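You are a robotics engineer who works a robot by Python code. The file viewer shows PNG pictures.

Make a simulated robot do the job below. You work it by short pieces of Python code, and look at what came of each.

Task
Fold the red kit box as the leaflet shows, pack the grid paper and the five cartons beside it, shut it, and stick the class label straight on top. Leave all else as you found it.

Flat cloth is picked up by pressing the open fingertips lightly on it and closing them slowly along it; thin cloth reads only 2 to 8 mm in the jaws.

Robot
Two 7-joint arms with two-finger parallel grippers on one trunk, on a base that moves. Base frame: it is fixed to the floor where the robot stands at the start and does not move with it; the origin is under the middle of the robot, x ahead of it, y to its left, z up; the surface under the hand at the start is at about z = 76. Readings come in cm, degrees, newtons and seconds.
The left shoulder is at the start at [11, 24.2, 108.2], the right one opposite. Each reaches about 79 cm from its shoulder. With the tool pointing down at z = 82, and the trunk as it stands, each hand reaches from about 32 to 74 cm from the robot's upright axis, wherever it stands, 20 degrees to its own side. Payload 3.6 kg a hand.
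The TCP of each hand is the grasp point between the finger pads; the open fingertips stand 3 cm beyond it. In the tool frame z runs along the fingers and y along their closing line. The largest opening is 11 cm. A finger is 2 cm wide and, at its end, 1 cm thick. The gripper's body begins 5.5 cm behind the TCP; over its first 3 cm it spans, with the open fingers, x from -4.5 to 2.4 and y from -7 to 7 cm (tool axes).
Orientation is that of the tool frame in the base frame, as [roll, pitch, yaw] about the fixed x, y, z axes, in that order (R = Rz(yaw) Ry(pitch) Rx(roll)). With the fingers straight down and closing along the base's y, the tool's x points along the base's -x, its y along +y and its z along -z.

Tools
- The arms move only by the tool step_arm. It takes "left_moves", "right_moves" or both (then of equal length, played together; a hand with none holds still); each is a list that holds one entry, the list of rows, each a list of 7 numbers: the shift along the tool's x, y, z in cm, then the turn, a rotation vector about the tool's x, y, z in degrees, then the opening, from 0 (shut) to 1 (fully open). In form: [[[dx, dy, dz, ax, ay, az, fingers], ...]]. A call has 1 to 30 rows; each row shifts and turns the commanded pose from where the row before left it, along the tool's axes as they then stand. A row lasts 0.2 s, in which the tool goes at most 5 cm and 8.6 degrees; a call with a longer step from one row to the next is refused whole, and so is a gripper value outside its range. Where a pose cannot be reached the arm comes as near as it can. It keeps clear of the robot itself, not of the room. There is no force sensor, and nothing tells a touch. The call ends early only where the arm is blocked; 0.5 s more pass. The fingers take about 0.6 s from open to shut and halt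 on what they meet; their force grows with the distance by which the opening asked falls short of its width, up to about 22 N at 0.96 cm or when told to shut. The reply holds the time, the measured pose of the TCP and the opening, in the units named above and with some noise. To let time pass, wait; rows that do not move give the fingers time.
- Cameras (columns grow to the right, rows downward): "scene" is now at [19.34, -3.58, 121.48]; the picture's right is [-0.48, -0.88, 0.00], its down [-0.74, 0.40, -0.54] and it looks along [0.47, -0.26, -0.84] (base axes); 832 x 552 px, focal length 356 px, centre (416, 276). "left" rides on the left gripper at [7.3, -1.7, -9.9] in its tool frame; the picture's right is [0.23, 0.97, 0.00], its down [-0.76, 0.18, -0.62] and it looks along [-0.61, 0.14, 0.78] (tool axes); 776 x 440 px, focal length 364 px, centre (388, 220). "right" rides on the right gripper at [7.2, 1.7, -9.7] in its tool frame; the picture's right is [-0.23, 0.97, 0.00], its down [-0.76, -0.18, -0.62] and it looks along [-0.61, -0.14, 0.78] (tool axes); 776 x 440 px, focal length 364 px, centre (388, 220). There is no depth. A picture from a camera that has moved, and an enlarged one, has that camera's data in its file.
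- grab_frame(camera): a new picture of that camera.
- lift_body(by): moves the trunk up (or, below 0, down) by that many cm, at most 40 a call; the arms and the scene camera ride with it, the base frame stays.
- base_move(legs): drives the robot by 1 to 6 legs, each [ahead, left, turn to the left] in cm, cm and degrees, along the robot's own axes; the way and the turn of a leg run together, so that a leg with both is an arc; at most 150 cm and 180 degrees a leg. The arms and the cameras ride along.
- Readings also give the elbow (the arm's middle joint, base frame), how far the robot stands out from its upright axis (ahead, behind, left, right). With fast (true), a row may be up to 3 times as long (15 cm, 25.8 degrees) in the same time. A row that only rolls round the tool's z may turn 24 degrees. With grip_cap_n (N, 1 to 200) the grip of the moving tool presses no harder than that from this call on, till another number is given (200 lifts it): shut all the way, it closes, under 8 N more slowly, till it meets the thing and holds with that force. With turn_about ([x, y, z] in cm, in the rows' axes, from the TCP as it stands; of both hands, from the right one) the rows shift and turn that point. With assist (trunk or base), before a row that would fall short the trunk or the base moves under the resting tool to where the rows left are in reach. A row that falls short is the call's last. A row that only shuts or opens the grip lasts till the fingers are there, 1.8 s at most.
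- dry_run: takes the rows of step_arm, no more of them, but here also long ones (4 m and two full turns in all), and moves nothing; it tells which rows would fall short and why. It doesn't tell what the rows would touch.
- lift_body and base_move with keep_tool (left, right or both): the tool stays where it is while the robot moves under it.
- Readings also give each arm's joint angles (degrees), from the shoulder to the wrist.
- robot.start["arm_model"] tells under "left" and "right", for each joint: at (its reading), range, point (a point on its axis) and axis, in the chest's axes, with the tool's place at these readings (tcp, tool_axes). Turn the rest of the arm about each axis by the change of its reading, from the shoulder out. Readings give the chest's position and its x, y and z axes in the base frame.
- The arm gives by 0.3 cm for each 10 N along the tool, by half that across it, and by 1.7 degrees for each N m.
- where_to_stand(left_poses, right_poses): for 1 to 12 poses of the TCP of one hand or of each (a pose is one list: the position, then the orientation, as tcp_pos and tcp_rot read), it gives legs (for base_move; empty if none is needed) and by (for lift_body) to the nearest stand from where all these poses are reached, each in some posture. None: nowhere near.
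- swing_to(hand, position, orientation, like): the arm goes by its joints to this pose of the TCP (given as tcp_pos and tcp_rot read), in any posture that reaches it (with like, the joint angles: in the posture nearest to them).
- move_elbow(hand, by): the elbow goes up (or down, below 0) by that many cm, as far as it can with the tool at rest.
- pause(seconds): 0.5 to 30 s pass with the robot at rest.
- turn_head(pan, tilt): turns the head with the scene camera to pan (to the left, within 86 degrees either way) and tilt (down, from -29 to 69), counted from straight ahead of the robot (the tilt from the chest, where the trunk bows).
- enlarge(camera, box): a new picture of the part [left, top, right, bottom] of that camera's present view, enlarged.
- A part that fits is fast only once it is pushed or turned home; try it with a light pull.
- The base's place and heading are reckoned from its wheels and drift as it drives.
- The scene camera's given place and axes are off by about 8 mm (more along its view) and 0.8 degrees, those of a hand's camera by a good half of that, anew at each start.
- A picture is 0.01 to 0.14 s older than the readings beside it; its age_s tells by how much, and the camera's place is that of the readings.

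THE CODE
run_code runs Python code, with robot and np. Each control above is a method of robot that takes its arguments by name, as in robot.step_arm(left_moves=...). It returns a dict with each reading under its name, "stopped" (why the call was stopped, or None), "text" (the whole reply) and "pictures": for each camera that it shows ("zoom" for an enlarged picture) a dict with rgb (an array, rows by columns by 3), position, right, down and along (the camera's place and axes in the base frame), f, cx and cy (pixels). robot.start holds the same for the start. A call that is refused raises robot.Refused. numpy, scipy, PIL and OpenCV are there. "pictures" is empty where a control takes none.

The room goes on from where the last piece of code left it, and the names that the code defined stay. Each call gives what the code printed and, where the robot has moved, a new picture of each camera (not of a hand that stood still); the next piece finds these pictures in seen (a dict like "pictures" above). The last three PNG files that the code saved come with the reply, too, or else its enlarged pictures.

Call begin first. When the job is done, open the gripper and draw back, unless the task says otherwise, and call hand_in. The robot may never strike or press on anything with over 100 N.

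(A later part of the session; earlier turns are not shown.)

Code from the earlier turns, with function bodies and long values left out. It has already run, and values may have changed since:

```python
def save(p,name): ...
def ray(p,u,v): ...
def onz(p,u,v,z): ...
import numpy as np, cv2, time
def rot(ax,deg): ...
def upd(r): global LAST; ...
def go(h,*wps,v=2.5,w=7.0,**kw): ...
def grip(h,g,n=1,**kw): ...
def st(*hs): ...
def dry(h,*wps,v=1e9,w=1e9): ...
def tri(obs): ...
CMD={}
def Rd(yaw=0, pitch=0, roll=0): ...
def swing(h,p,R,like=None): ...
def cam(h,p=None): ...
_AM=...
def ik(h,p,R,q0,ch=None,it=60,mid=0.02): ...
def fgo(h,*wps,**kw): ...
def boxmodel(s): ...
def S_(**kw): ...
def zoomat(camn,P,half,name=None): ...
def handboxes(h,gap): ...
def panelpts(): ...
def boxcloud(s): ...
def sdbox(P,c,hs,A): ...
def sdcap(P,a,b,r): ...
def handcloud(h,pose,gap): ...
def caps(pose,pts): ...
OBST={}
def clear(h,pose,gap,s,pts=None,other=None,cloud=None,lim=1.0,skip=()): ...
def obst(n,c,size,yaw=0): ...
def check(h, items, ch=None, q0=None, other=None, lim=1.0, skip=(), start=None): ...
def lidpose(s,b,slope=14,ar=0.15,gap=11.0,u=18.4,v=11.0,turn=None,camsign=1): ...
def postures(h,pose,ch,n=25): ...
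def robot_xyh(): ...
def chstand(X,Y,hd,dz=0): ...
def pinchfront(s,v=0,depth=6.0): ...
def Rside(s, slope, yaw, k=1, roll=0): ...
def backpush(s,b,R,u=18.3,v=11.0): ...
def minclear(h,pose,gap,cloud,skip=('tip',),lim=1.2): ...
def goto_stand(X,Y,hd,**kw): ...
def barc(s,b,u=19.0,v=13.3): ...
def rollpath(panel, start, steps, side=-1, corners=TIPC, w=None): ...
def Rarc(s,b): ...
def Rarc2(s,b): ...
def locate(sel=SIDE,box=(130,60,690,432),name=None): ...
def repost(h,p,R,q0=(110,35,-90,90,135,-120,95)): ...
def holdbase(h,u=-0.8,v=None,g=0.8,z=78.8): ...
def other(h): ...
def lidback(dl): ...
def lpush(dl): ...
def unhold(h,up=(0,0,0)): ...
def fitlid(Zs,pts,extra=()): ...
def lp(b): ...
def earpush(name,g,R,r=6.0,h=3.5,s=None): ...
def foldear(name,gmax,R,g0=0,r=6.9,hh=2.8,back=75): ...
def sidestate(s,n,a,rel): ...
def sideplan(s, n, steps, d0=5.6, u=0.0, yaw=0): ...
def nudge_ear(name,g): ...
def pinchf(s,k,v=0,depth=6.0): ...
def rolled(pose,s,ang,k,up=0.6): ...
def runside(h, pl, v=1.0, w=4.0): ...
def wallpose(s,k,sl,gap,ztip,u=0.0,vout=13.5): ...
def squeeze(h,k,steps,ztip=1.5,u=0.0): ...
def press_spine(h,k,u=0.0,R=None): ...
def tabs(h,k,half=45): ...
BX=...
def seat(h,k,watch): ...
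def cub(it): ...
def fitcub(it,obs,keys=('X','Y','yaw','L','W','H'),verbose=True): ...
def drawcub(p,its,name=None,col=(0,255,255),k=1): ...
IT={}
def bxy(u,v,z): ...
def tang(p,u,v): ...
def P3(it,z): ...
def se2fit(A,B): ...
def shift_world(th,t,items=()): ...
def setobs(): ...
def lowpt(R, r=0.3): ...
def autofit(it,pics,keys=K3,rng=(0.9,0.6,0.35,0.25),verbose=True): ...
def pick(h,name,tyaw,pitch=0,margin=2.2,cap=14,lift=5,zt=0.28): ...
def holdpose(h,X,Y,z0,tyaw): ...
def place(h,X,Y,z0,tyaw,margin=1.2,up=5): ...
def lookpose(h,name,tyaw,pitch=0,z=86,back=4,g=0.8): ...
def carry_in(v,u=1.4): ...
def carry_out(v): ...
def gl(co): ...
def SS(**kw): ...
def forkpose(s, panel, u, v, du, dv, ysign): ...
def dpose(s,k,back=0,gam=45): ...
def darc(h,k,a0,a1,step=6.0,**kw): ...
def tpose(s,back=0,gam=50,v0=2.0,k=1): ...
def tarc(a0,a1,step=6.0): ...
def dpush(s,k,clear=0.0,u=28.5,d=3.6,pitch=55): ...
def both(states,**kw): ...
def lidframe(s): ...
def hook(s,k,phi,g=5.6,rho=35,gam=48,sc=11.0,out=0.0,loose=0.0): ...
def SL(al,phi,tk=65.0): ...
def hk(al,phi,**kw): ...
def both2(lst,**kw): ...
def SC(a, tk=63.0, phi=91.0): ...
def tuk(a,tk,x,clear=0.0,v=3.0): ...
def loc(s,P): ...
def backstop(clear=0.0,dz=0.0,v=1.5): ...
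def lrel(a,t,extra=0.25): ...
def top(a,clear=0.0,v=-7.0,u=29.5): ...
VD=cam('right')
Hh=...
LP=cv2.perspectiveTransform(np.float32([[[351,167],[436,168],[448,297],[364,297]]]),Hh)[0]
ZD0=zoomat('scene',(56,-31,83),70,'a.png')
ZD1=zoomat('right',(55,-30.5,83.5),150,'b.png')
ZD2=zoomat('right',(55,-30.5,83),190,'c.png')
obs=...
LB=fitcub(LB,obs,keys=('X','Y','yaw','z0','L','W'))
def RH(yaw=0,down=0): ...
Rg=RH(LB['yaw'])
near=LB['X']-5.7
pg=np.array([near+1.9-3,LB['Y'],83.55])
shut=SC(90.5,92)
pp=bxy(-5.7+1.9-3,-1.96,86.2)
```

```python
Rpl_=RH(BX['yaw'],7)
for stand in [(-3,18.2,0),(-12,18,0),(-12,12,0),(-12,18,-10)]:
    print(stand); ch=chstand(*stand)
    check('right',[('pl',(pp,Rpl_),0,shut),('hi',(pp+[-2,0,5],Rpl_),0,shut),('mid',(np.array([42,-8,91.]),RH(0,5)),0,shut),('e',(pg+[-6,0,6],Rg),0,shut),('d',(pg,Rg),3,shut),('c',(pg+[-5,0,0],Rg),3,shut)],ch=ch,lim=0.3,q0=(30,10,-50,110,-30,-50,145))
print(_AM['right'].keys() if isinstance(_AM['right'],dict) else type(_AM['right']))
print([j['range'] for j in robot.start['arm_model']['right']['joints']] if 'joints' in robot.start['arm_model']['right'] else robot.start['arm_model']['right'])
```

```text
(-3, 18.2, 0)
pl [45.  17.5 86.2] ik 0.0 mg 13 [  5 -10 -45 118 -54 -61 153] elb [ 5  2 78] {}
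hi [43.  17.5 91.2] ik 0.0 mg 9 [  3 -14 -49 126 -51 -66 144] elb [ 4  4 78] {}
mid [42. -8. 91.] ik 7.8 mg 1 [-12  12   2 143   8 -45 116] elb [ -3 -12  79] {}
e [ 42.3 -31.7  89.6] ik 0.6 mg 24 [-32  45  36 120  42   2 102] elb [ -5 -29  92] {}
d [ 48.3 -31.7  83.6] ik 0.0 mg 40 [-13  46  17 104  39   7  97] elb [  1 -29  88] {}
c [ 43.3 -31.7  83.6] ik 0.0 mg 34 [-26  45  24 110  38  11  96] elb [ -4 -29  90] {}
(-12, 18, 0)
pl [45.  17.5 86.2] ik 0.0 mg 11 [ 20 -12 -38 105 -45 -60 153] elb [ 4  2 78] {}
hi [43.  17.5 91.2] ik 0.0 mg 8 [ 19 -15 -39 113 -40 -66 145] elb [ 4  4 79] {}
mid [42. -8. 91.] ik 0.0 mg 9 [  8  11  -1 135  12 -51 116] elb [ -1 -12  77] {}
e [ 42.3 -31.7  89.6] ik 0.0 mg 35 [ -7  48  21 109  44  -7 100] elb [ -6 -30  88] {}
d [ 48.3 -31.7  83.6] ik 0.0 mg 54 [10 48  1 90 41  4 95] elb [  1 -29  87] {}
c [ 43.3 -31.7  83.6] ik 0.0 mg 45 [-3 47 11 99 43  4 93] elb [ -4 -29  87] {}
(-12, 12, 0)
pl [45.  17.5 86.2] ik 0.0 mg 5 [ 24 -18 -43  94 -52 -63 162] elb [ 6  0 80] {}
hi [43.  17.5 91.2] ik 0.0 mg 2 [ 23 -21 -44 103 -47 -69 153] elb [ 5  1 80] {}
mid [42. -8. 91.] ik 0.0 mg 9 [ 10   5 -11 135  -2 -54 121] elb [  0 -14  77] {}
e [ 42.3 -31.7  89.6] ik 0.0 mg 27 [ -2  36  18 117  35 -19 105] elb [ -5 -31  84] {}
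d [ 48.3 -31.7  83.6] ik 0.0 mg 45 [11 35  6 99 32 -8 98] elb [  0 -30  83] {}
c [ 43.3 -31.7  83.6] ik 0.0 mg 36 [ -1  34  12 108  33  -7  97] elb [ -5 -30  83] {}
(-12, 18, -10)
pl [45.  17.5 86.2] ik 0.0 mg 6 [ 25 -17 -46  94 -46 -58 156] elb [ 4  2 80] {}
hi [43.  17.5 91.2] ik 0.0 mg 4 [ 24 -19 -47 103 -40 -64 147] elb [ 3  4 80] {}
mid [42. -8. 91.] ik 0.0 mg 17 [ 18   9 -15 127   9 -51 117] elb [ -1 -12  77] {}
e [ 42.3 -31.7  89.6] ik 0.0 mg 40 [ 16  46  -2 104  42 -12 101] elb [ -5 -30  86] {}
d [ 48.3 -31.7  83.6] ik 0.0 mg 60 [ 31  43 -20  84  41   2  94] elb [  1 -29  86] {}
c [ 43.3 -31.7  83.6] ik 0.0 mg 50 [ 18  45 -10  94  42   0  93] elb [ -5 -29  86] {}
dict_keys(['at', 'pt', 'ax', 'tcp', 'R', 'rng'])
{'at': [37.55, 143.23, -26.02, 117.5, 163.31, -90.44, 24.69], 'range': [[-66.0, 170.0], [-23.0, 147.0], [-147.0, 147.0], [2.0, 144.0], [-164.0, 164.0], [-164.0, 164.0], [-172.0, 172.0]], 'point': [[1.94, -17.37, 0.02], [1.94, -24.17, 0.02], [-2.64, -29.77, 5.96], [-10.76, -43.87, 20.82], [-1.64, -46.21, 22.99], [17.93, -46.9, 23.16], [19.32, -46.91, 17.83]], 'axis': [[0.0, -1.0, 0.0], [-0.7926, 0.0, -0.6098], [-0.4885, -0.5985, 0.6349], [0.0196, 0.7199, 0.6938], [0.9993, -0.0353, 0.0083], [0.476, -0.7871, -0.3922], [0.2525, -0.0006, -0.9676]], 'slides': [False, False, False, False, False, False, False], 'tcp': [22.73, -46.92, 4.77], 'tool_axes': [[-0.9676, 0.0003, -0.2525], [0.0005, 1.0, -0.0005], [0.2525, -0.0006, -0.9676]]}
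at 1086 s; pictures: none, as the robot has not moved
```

```python
fgo('right',(np.array([42,-25,98.]),Rd(0,20),3/11)); fgo('left',(np.array([47,46,98.]),Rd(-60,25),0.0))
goto_stand(-12,18.2,robot_xyh()[2]); st('right','left')
p_=np.array([33,-31.7,94.]); q,e,mg,pts=ik('right',p_,Rg,(-3,47,11,99,43,4,93),it=80); print(q.round(0),e,mg)
swing('right',p_,Rg,like=q); st('right')
upd(robot.turn_head(pan=-20,tilt=40))
```

```text
robot [-12.05  18.55   0.  ] 0.5
right tcp [ 32.8  -25.13  97.98] z [ 0.34 -0.   -0.94] y [ 0.  1. -0.] gap 3.03 err [0. 0. 0.] [0. 0. 0.] q [104.5, 92.9, -74.4, 122.1, 120.8, -103.7, 62.5] elb [  0.67 -36.84 108.76]
left tcp [38.09 45.62 97.96] z [ 0.21 -0.37 -0.91] y [0.87 0.5  0.  ] gap 0.04 err [0. 0. 0.] [0. 0. 0.] q [87.7, 65.7, -55.5, 114.8, 129.5, -103.4, 19.7] elb [ 13.47  70.13 105.3 ]
[-35.  45.  44. 125.  53.  -5.  99.] 0.003533360612687665 19.43437804064996
right tcp [ 33.03 -31.77  94.07] z [ 1. -0. -0.] y [0.   0.01 1.  ] gap 3.03 err [ 0.03 -0.07  0.07] [-0.4   0.1   0.12] q [-34.7, 45.1, 44.7, 124.7, 58.1, -5.7, 94.3] elb [-14.89 -29.18  93.02]
at 1098 s; pictures: scene, right, left
```

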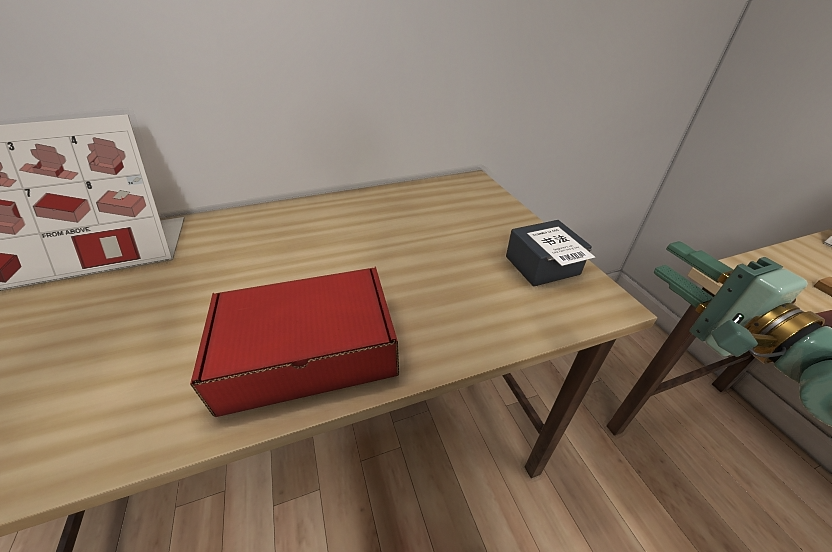

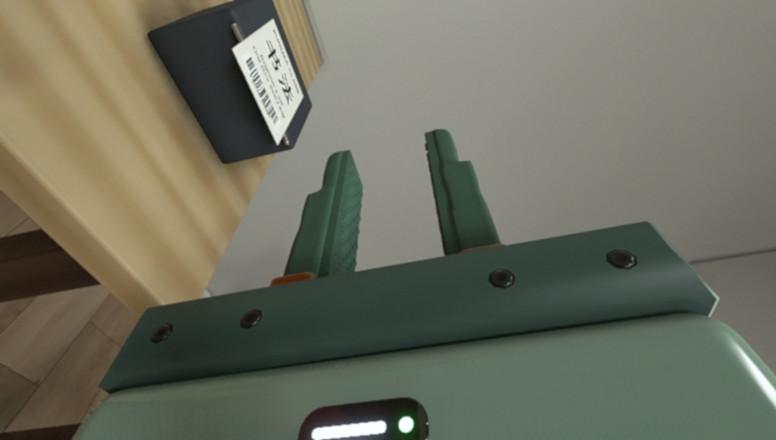

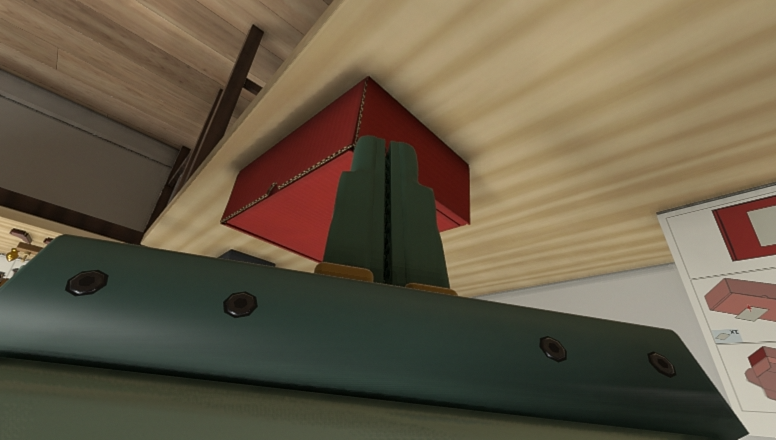

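```python
fgo('right',(np.array([43,-31.7,88.5]),Rg,3/11)); st('right')
ZA=zoomat('right',(54,-31.7,83.5),170); drawcub(ZA,LB,'a.png')
fgo('right',(np.array([43,-31.7,83.55]),Rg,3/11),v=1.2); st('right')
ZB=zoomat('right',(51,-31.7,83.5),170); drawcub(ZB,LB,'b.png')
ZC=zoomat('scene',(54,-31.7,83.5),60); drawcub(ZC,LB,'c.png');
```

```text
right tcp [ 43.1  -31.86  88.37] z [ 1. -0.  0.] y [0.   0.01 1.  ] gap 3.03 err [ 0.07 -0.11 -0.09] [-0.28  0.    0.08] q [-5.4, 48.5, 18.2, 104.9, 51.0, -3.9, 91.6] elb [ -4.54 -29.45  88.61]
right tcp [ 42.87 -31.52  83.51] z [ 1. -0. -0.] y [0.   0.01 1.  ] gap 3.03 err [-0.09  0.13 -0.03] [-0.21  0.07  0.08] q [-4.6, 48.1, 11.1, 99.1, 48.0, 5.6, 88.1] elb [ -4.54 -29.24  88.17]
at 1101 s; pictures: scene, right, a.png, b.png, c.png
```

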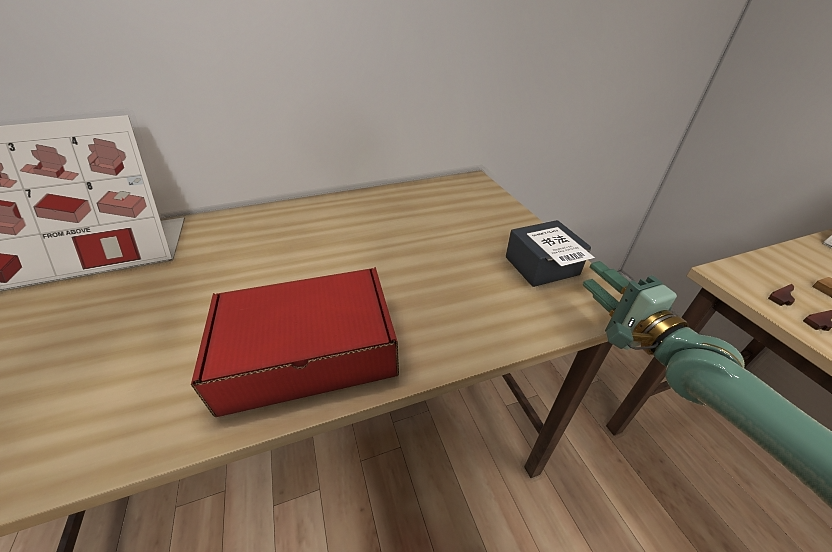

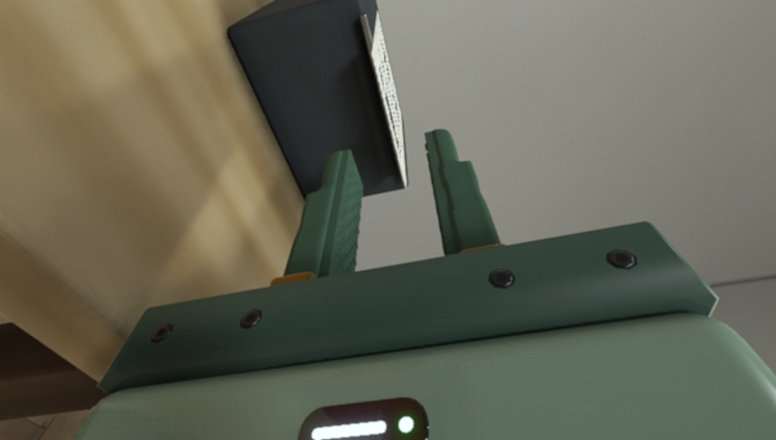

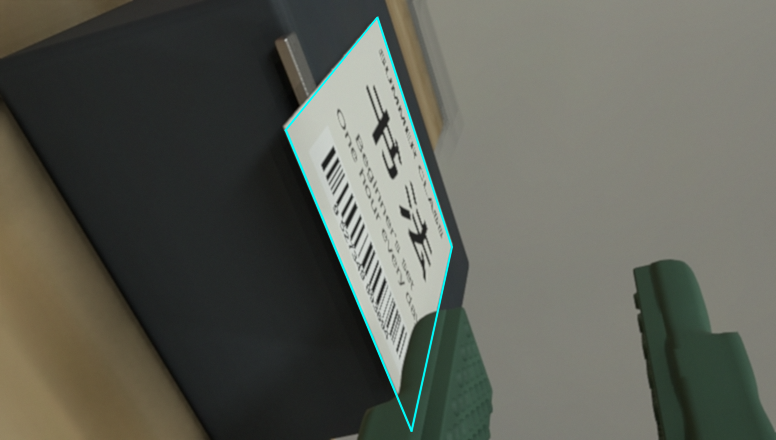

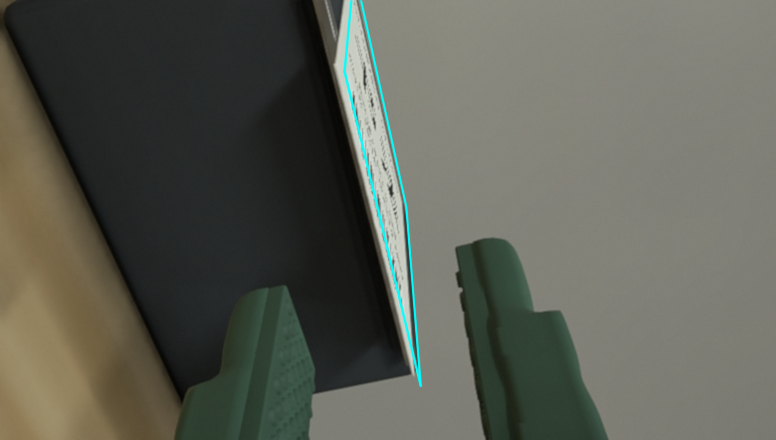

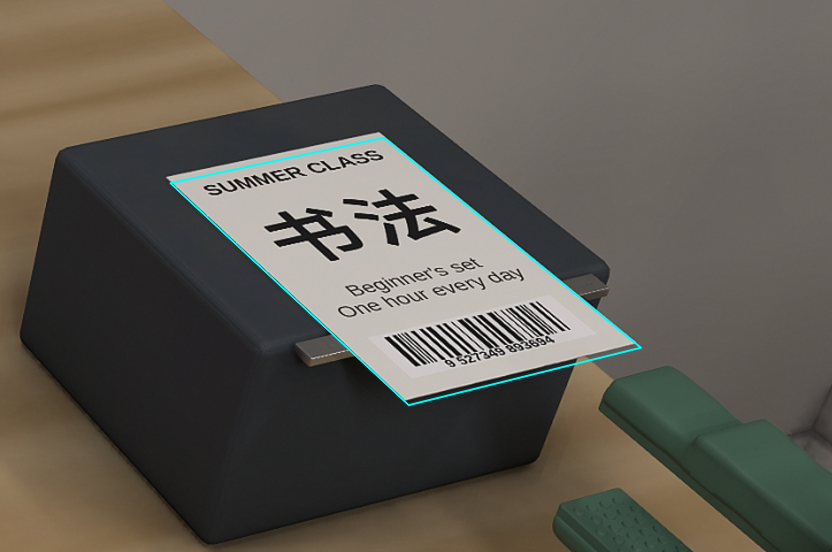

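```python
pg=np.array([49.42+1.85-3,LB['Y'],83.47])
go('right',(pg,Rg,2.0/11),v=0.8); st('right')
ZB=zoomat('right',(51,-31.7,83.5),130,'a.png'); ZC=zoomat('scene',(53,-31.7,83.5),60,'b.png')
```

```text
right tcp [ 48.26 -31.6   83.67] z [ 1.   -0.    0.01] y [-0.01 -0.    1.  ] gap 2.02 err [-0.01  0.05  0.2 ] [-0.   -0.3   0.22] q [10.0, 49.5, 0.3, 89.6, 48.2, 5.5, 88.7] elb [  0.43 -29.04  87.75]
at 1102 s; pictures: scene, right, a.png, b.png
```

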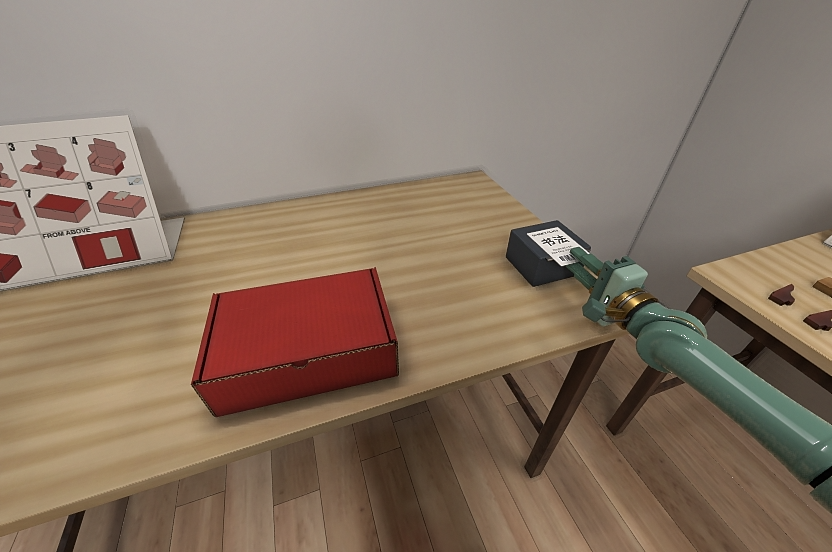

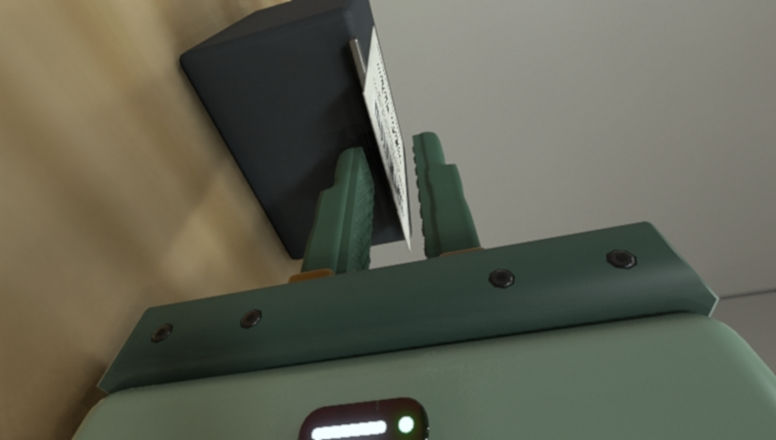

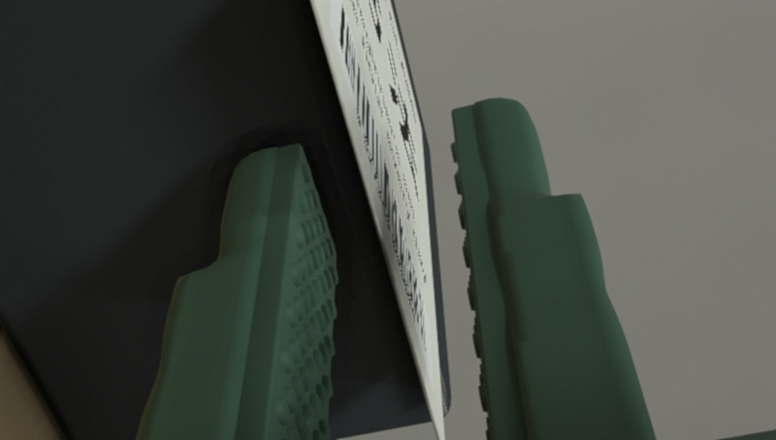

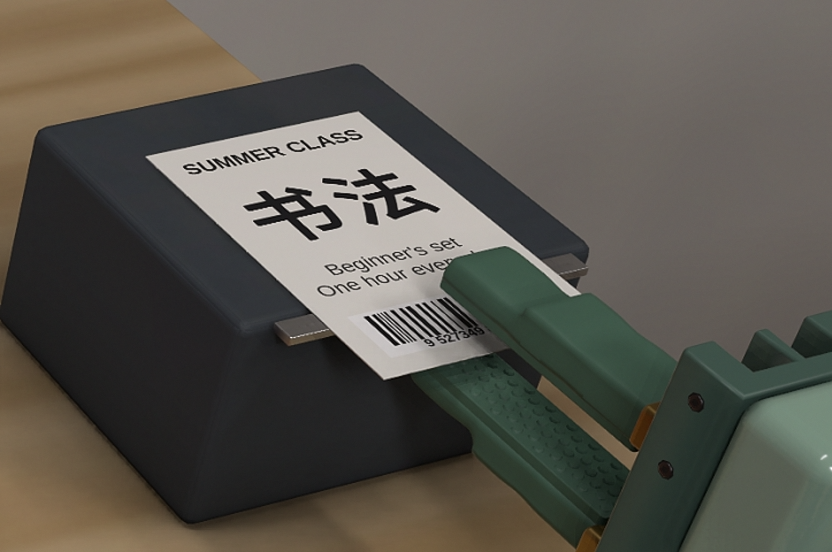

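```python
go('right',(pg+[0,0,-0.05],Rg,1.2/11),v=0.3); grip('right',0.5/11,2)
grip('right',0.0,2,grip_cap_n=16); st('right')
ZB=zoomat('right',(52,-31.7,83.5),150,'a.png')
go('right',(pg+[-0.3,0,0.3],Rg),v=0.15); st('right')
go('right',(pg+[-1.0,0,0.8],Rg),v=0.2); st('right')
ZB=zoomat('right',(52,-31.7,83.5),150,'b.png'); ZC=zoomat('scene',(53,-31.7,83.5),60,'c.png')
```

```text
right tcp [ 48.27 -31.7   83.46] z [ 1. -0.  0.] y [-0. -0.  1.] gap 0.02 err [ 0.   -0.05  0.04] [ 0.1  -0.    0.22] q [10.0, 49.8, 0.1, 89.4, 48.4, 5.5, 88.8] elb [  0.71 -29.29  88.05]
right tcp [ 47.9  -31.59  83.86] z [ 1. -0.  0.] y [-0. -0.  1.] gap 0.02 err [-0.07  0.06  0.09] [ 0.1  -0.    0.12] q [9.1, 49.5, 1.3, 90.4, 48.6, 4.8, 88.7] elb [  0.5  -29.24  87.75]
right tcp [ 47.2  -31.72  84.35] z [ 1.  0. -0.] y [ 0. -0.  1.] gap 0.02 err [-0.07 -0.07  0.08] [0.1  0.1  0.22] q [6.8, 49.6, 3.7, 92.5, 49.1, 3.8, 88.9] elb [ -0.43 -29.56  87.87]
at 1112 s; pictures: scene, right, a.png, b.png, c.png
```

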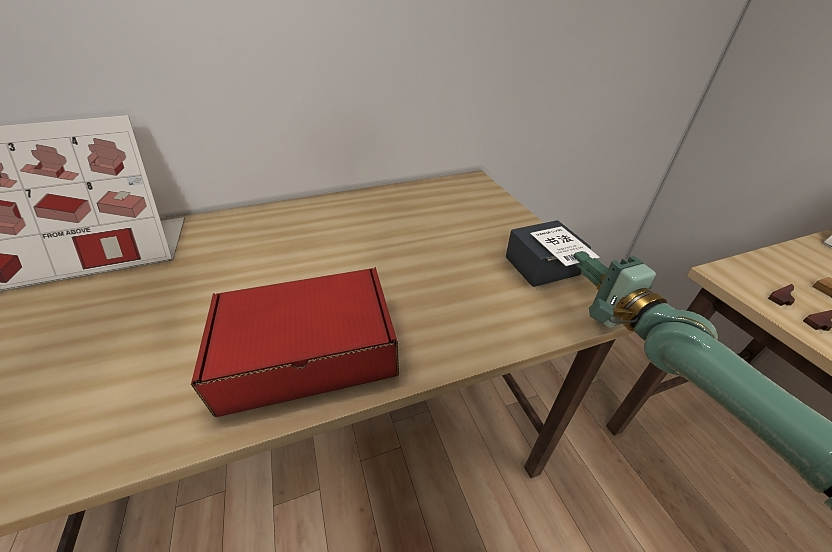

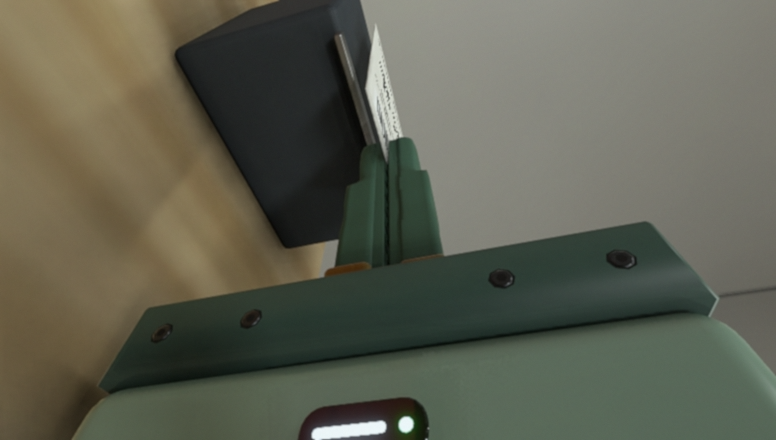

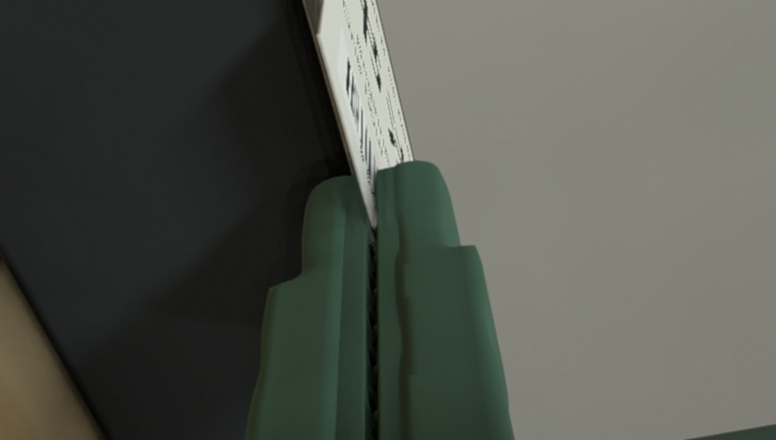

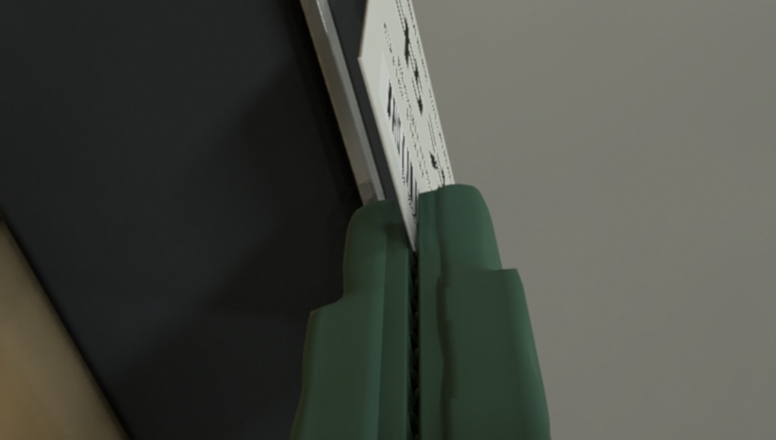

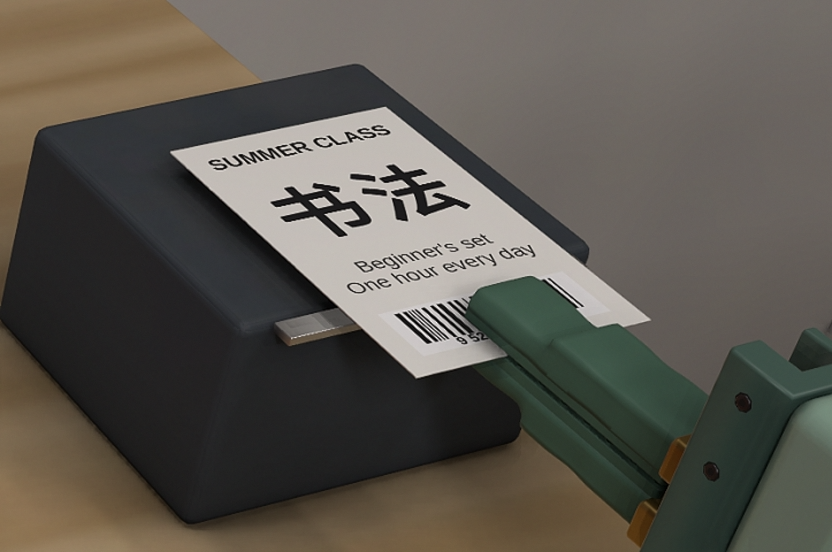

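```python
W=[(pg+[-3,0,5],Rg),(np.array([45,-10,90.]),RH(0,3)),(np.array([45,5,90.]),RH(-2,4)),(pp+[0,0,3],RH(BX['yaw'],5))]
print(dry('right',*W,(pp,RH(BX['yaw'],7)),(pp+[-4,0,0.5],RH(BX['yaw'],7))))
fgo('right',*W,v=1.5); st('right')
upd(robot.turn_head(pan=0,tilt=42))
ZS=zoomat('scene',bxy(-2,0,85),115,'a.png'); ZR=cam('right'); save(ZR,'b.png')
```

```text
every row is in reach
right tcp [45.03 17.55 89.46] z [ 0.99 -0.06 -0.08] y [ 0.08 -0.01  1.  ] gap 0.02 err [0.05 0.04 0.18] [ 0.06 -0.21 -0.01] q [25.2, -8.4, -41.4, 108.1, -40.1, -67.2, 155.9] elb [ 7.08  0.75 78.69]
at 1122 s; pictures: scene, right, a.png, b.png
```

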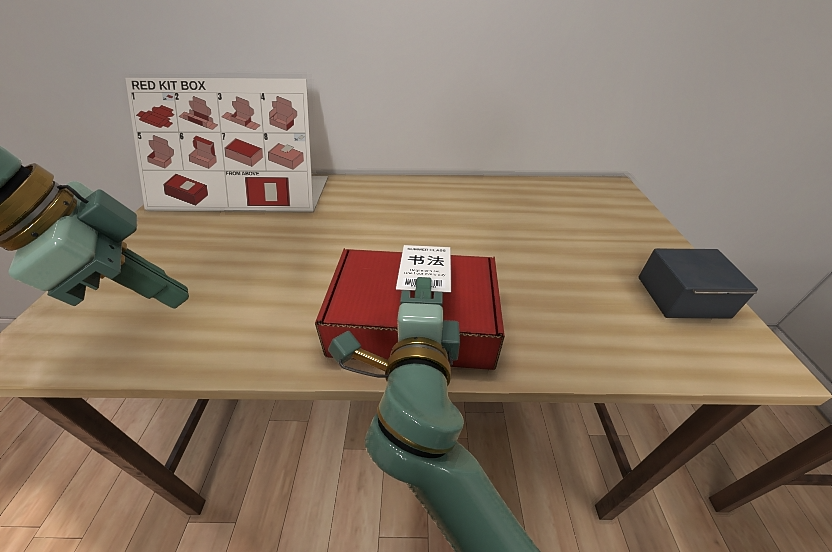

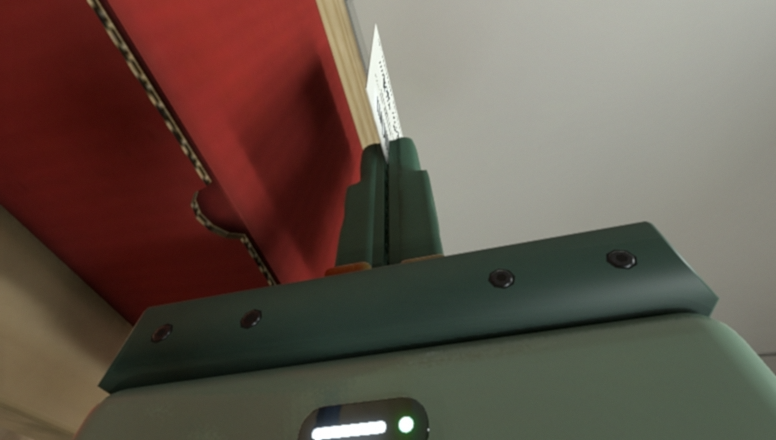

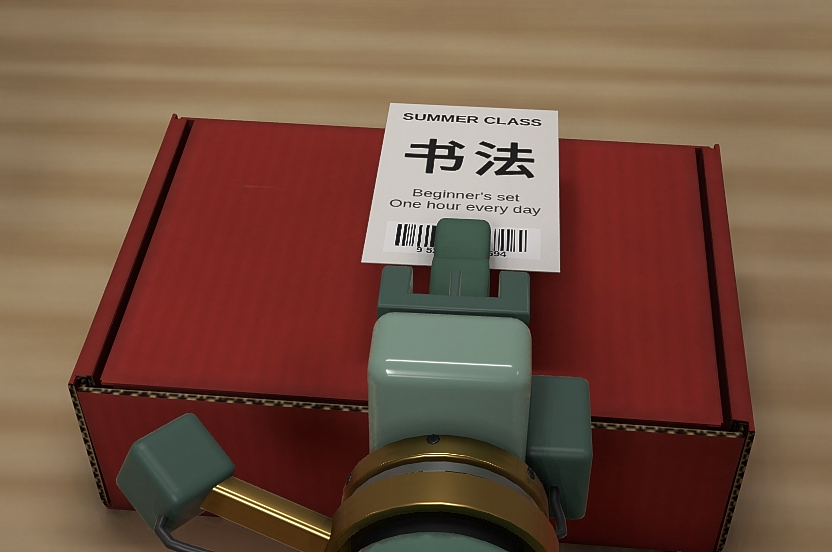

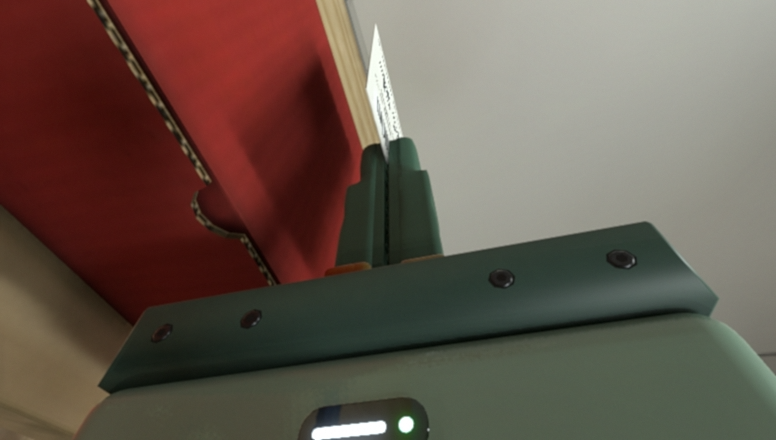

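```python
BT=dict(X=BX['X'],Y=BX['Y'],yaw=BX['yaw'],L=17.7,W=27.0,H=8.6)
BT=fitcub(BT,[(ZS,(1,1,1),(173,116)),(ZS,(1,-1,1),(719,146)),(ZS,(-1,-1,1),(755,432)),(ZS,(-1,1,1),(68,384))],keys=('X','Y','yaw','L','W'))
def onplane(p,uv,P0,n):
    o,d=ray(p,*uv); return o+d*((P0-o)@n)/(d@n)
pc,Rc=CMD['right']
Lc=np.array([onplane(ZS,uv,pc,Rc[:,1]) for uv in [(390,102),(558,110),(560,272),(361,262)]])
print(((Lc-pc)@Rc).round(2))
lidc=np.array([onz(ZS,*uv,84.6) for uv in [(196,119),(697,147),(724,425),(100,384)]]); print(np.array([loc(BT,P) for P in lidc]))
print(np.array([loc(BT,P) for P in Lc]))
RL_=Rd(-55+BT['yaw'],28)
def bt(u,v,z): return np.array([BT['X'],BT['Y'],0])+rot([0,0,1],BT['yaw'])@np.array([u,v,z])
fgo('left',(bt(0,12,97),Rd(-70,10),1.0)); st('left')
VL2=cam('left'); drawcub(VL2,BT,'a.png');
```

```text
{'X': 51.81, 'Y': 18.83, 'yaw': -4.73, 'L': 17.41, 'W': 26.79, 'H': 8.6} res [0.03 0.02 0.01 0.02]
[[ 3.83 -0.   12.9 ]
 [-3.81 -0.   12.83]
 [-3.75  0.    1.31]
 [ 3.88  0.    1.32]]
[[  8.54  12.18  84.6 ]
 [  8.56 -12.33  84.6 ]
 [ -8.47 -12.25  84.6 ]
 [ -8.58  12.16  84.6 ]]
[[ 6.07  2.21 88.18]
 [ 6.16 -5.44 88.18]
 [-5.32 -5.61 89.16]
 [-5.45  2.02 89.17]]
left tcp [53.07 31.15 96.89] z [ 0.05 -0.16 -0.99] y [ 0.94  0.34 -0.01] gap 10.99 err [ 0.19  0.25 -0.08] [ 0.06  0.24 -0.11] q [102.5, 18.6, -69.4, 62.7, 125.4, -121.4, 14.2] elb [ 29.39  50.38 107.84]
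at 1124 s; pictures: scene, left, a.png
```

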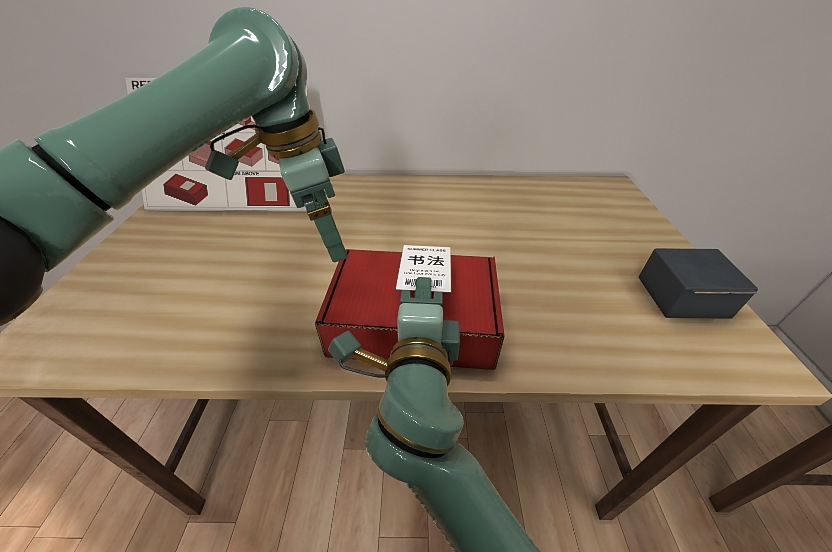

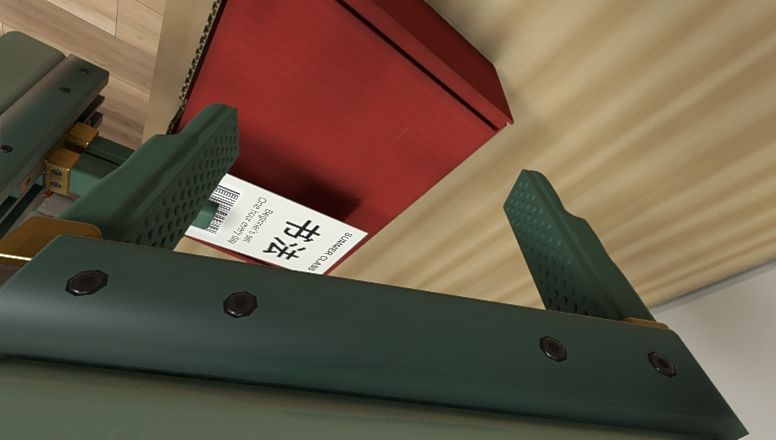

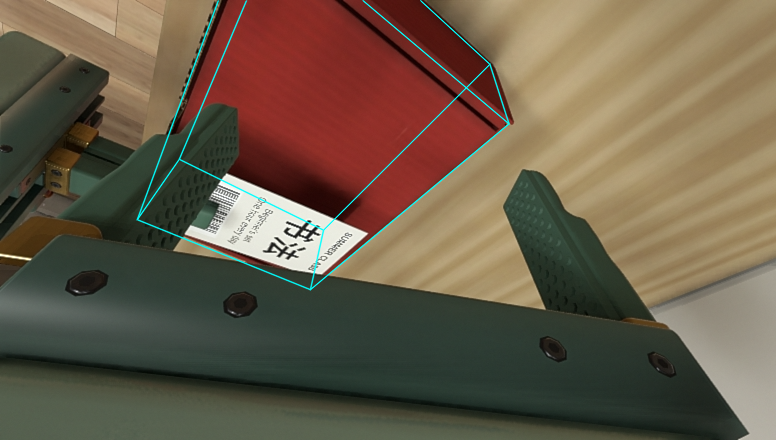

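```python
lyaw=BX['yaw']-0.87; du=dv=0.0
def lpose(h,delta=8.0,back=0.0):
    # far edge of the label at u=5.7, v=-2.0, h above the lid
    R=RH(lyaw,delta); F=bt(5.72+du,-2.0+dv,84.69+0.03+h)
    return F-R@np.array([0.04,0,12.8+back]),R
fgo('right',lpose(2.0),lpose(0.7),v=0.6,w=2); st('right')
ZS=zoomat('scene',bt(-1,0,85),115,'a.png')
ZR=zoomat('right',bt(0,0,85),200,'b.png')
fgo('left',(bt(1,6,97),Rd(-80,0),1.0)); VL2=cam('left')
```

```text
right tcp [44.91 17.2  87.28] z [ 0.99 -0.08 -0.14] y [ 0.14 -0.01  0.99] gap 0.02 err [ 0.14 -0.08  0.06] [-0.06  0.08 -0.11] q [24.9, -7.7, -41.6, 106.8, -37.8, -69.9, 157.6] elb [ 7.    0.45 78.27]
at 1127 s; pictures: scene, right, left, a.png, b.png
```

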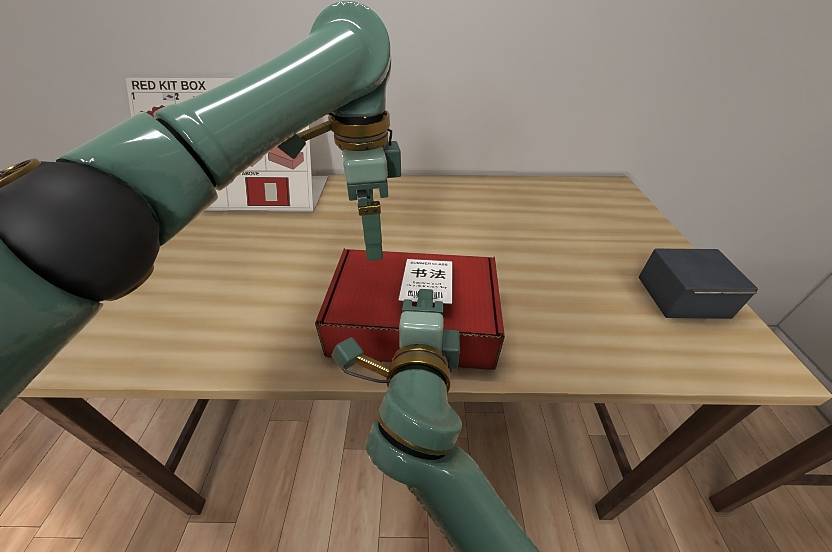

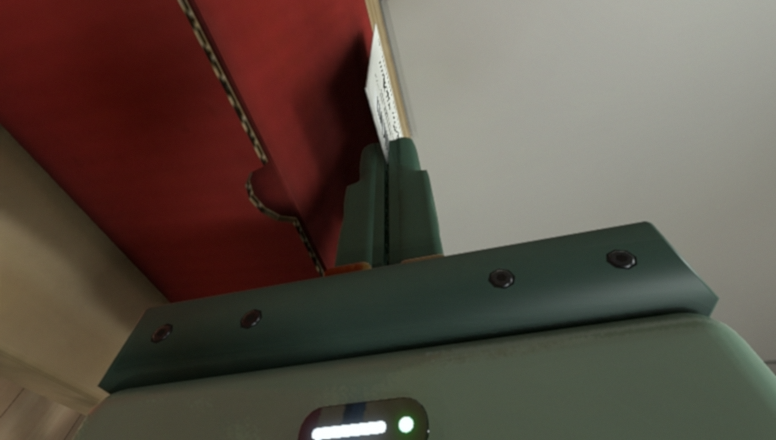

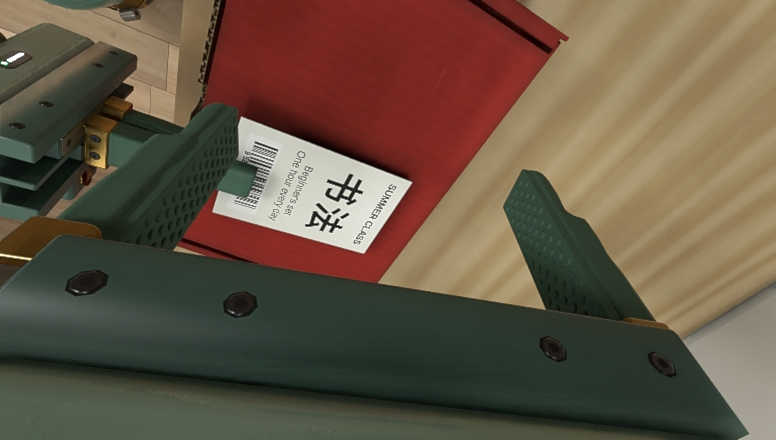

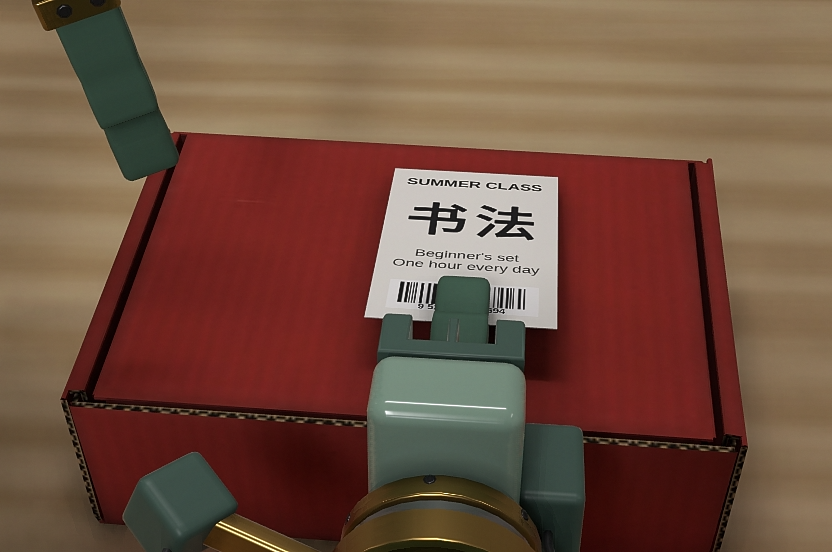

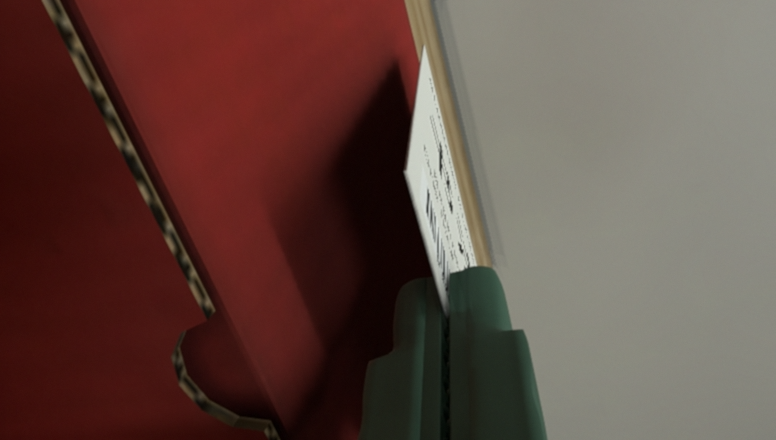

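```python
pc,Rc=CMD['right']
def ang(a,b): d=b-a; return np.degrees(np.arctan2(d[1],d[0]))
Lc=np.array([loc(BT,onplane(ZS,uv,pc,Rc[:,1])) for uv in [(395,168),(558,177),(557,329),(364,317)]]); print(Lc,Lc.mean(0))
lidc=np.array([loc(BT,onz(ZS,*uv,84.6)) for uv in [(188,134),(688,161),(715,439),(92,399)]]); print(lidc,lidc.mean(0))
def sq(C): return np.round([ang(C[3],C[0]),ang(C[2],C[1]),ang(C[1],C[0])-90,ang(C[2],C[3])-90],2)
print('label',sq(Lc),'lid',sq(lidc))
L2=np.array([loc(BT,onplane(VL2,uv,pc,Rc[:,1])) for uv in [(412,182),(364,254),(213,212),(241,117)]]); print(L2,sq(L2))
e=[loc(BT,onz(VL2,*uv,84.65)) for uv in [(549,53),(378,283),(474,3)]]; print(e,ang(e[1],e[0])-90,ang(e[2],e[0]))
print('tri FL',tri([(ZS,395,168),(VL2,412,182)]),'FR',tri([(ZS,558,177),(VL2,364,254)]),'corner',tri([(ZS,188,134),(VL2,549,53)]))
```

```text
[[ 5.77  1.66 85.43]
 [ 5.79 -5.95 85.44]
 [-5.49 -5.92 87.03]
 [-5.51  1.69 87.03]] [ 0.14 -2.13 86.23]
[[  8.5   12.22  84.6 ]
 [  8.59 -12.23  84.6 ]
 [ -8.45 -12.18  84.6 ]
 [ -8.61  12.19  84.6 ]] [ 0.01  0.   84.6 ]
label [-0.15 -0.15  0.15  0.15] lid [ 0.1  -0.17  0.21  0.38]
[[ 5.63  1.6  85.45]
 [ 5.67 -6.08 85.46]
 [-5.63 -5.98 87.05]
 [-5.64  1.6  87.04]] [ 0.   -0.51  0.3   0.08]
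[array([ 8.42, 12.28, 84.65]), array([ 8.61, -9.4 , 84.65]), array([ 3.19, 12.27, 84.65])] 0.502118054246182 0.10955202617651127
tri FL (array([57.52, 20.01, 85.57]), [array([-0.2,  0.3]), array([0.1, 0.2])]) FR (array([56.91, 12.44, 85.6 ]), [array([0.1, 0. ]), array([ 0. , -0.1])]) corner (array([61.25, 30.34, 84.61]), [array([-0.6,  0.4]), array([-0.1,  0.7])])
at 1127 s; pictures: none, as the robot has not moved
```

```python
dv=0.15; lyaw+=0.1
RL_=Rd(-50+BT['yaw'],26)
def lpress(u,v,z,R=None):
    R=RL_ if R is None else R
    return bt(u,v,z)-lowpt(R),R
BX.update(X=float(BT['X']),Y=float(BT['Y']),yaw=float(BT['yaw'])); shut=SC(90.5,92)
check('left',[('above',lpress(4.7,-2,87),0,shut),('on',lpress(4.7,-2,84.7),0,shut)],lim=3,other=other('left'))
fgo('left',(bt(4,3,95),RL_,0.0),(*lpress(4.7,-2,88),0.0),v=1.5); st('left')
go('right',lpose(0.7),v=0.1); go('right',lpose(0.1),v=0.15); go('right',lpose(-0.2),v=0.1); st('right')
ZS=zoomat('scene',bt(-1,0,85),115,'a.png'); ZR=zoomat('right',bt(0,0,85),140,'b.png'); ZL_=zoomat('left',bt(2,0,85),200,'c.png')
```

```text
above [56.  16.9 90. ] ik 0.0 mg 27 [ 94   4 -69  56  99 -88  18] elb [ 30  43 103] {'tip+:lid': 2.31, 'tip-:lid': 2.31}
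on [56.  16.9 87.7] ik 0.0 mg 27 [ 91   4 -69  55  97 -86  17] elb [ 30  43 102] {'tip+:lid': 0.01, 'tip+:b': 2.21, 'fin+:lid': 2.71, 'tip-:lid': 0.03, 'tip-:b': 2.92, 'fin-:lid': 2.72}
left tcp [55.82 17.01 90.82] z [ 0.26 -0.36 -0.9 ] y [0.82 0.58 0.  ] gap 3.83 err [-0.13  0.07 -0.15] [-0.02 -0.09  0.05] q [94.2, 4.9, -68.4, 57.3, 99.2, -89.7, 19.6] elb [ 29.68  43.05 103.47]
right tcp [44.83 17.5  86.43] z [ 0.99 -0.08 -0.14] y [ 0.14 -0.01  0.99] gap 0.02 err [0.11 0.06 0.13] [ 0.01  0.1  -0.25] q [24.4, -7.6, -42.0, 105.5, -39.5, -68.9, 159.1] elb [ 6.41  0.52 78.25]
at 1133 s; pictures: scene, right, left, a.png, b.png, c.png
```

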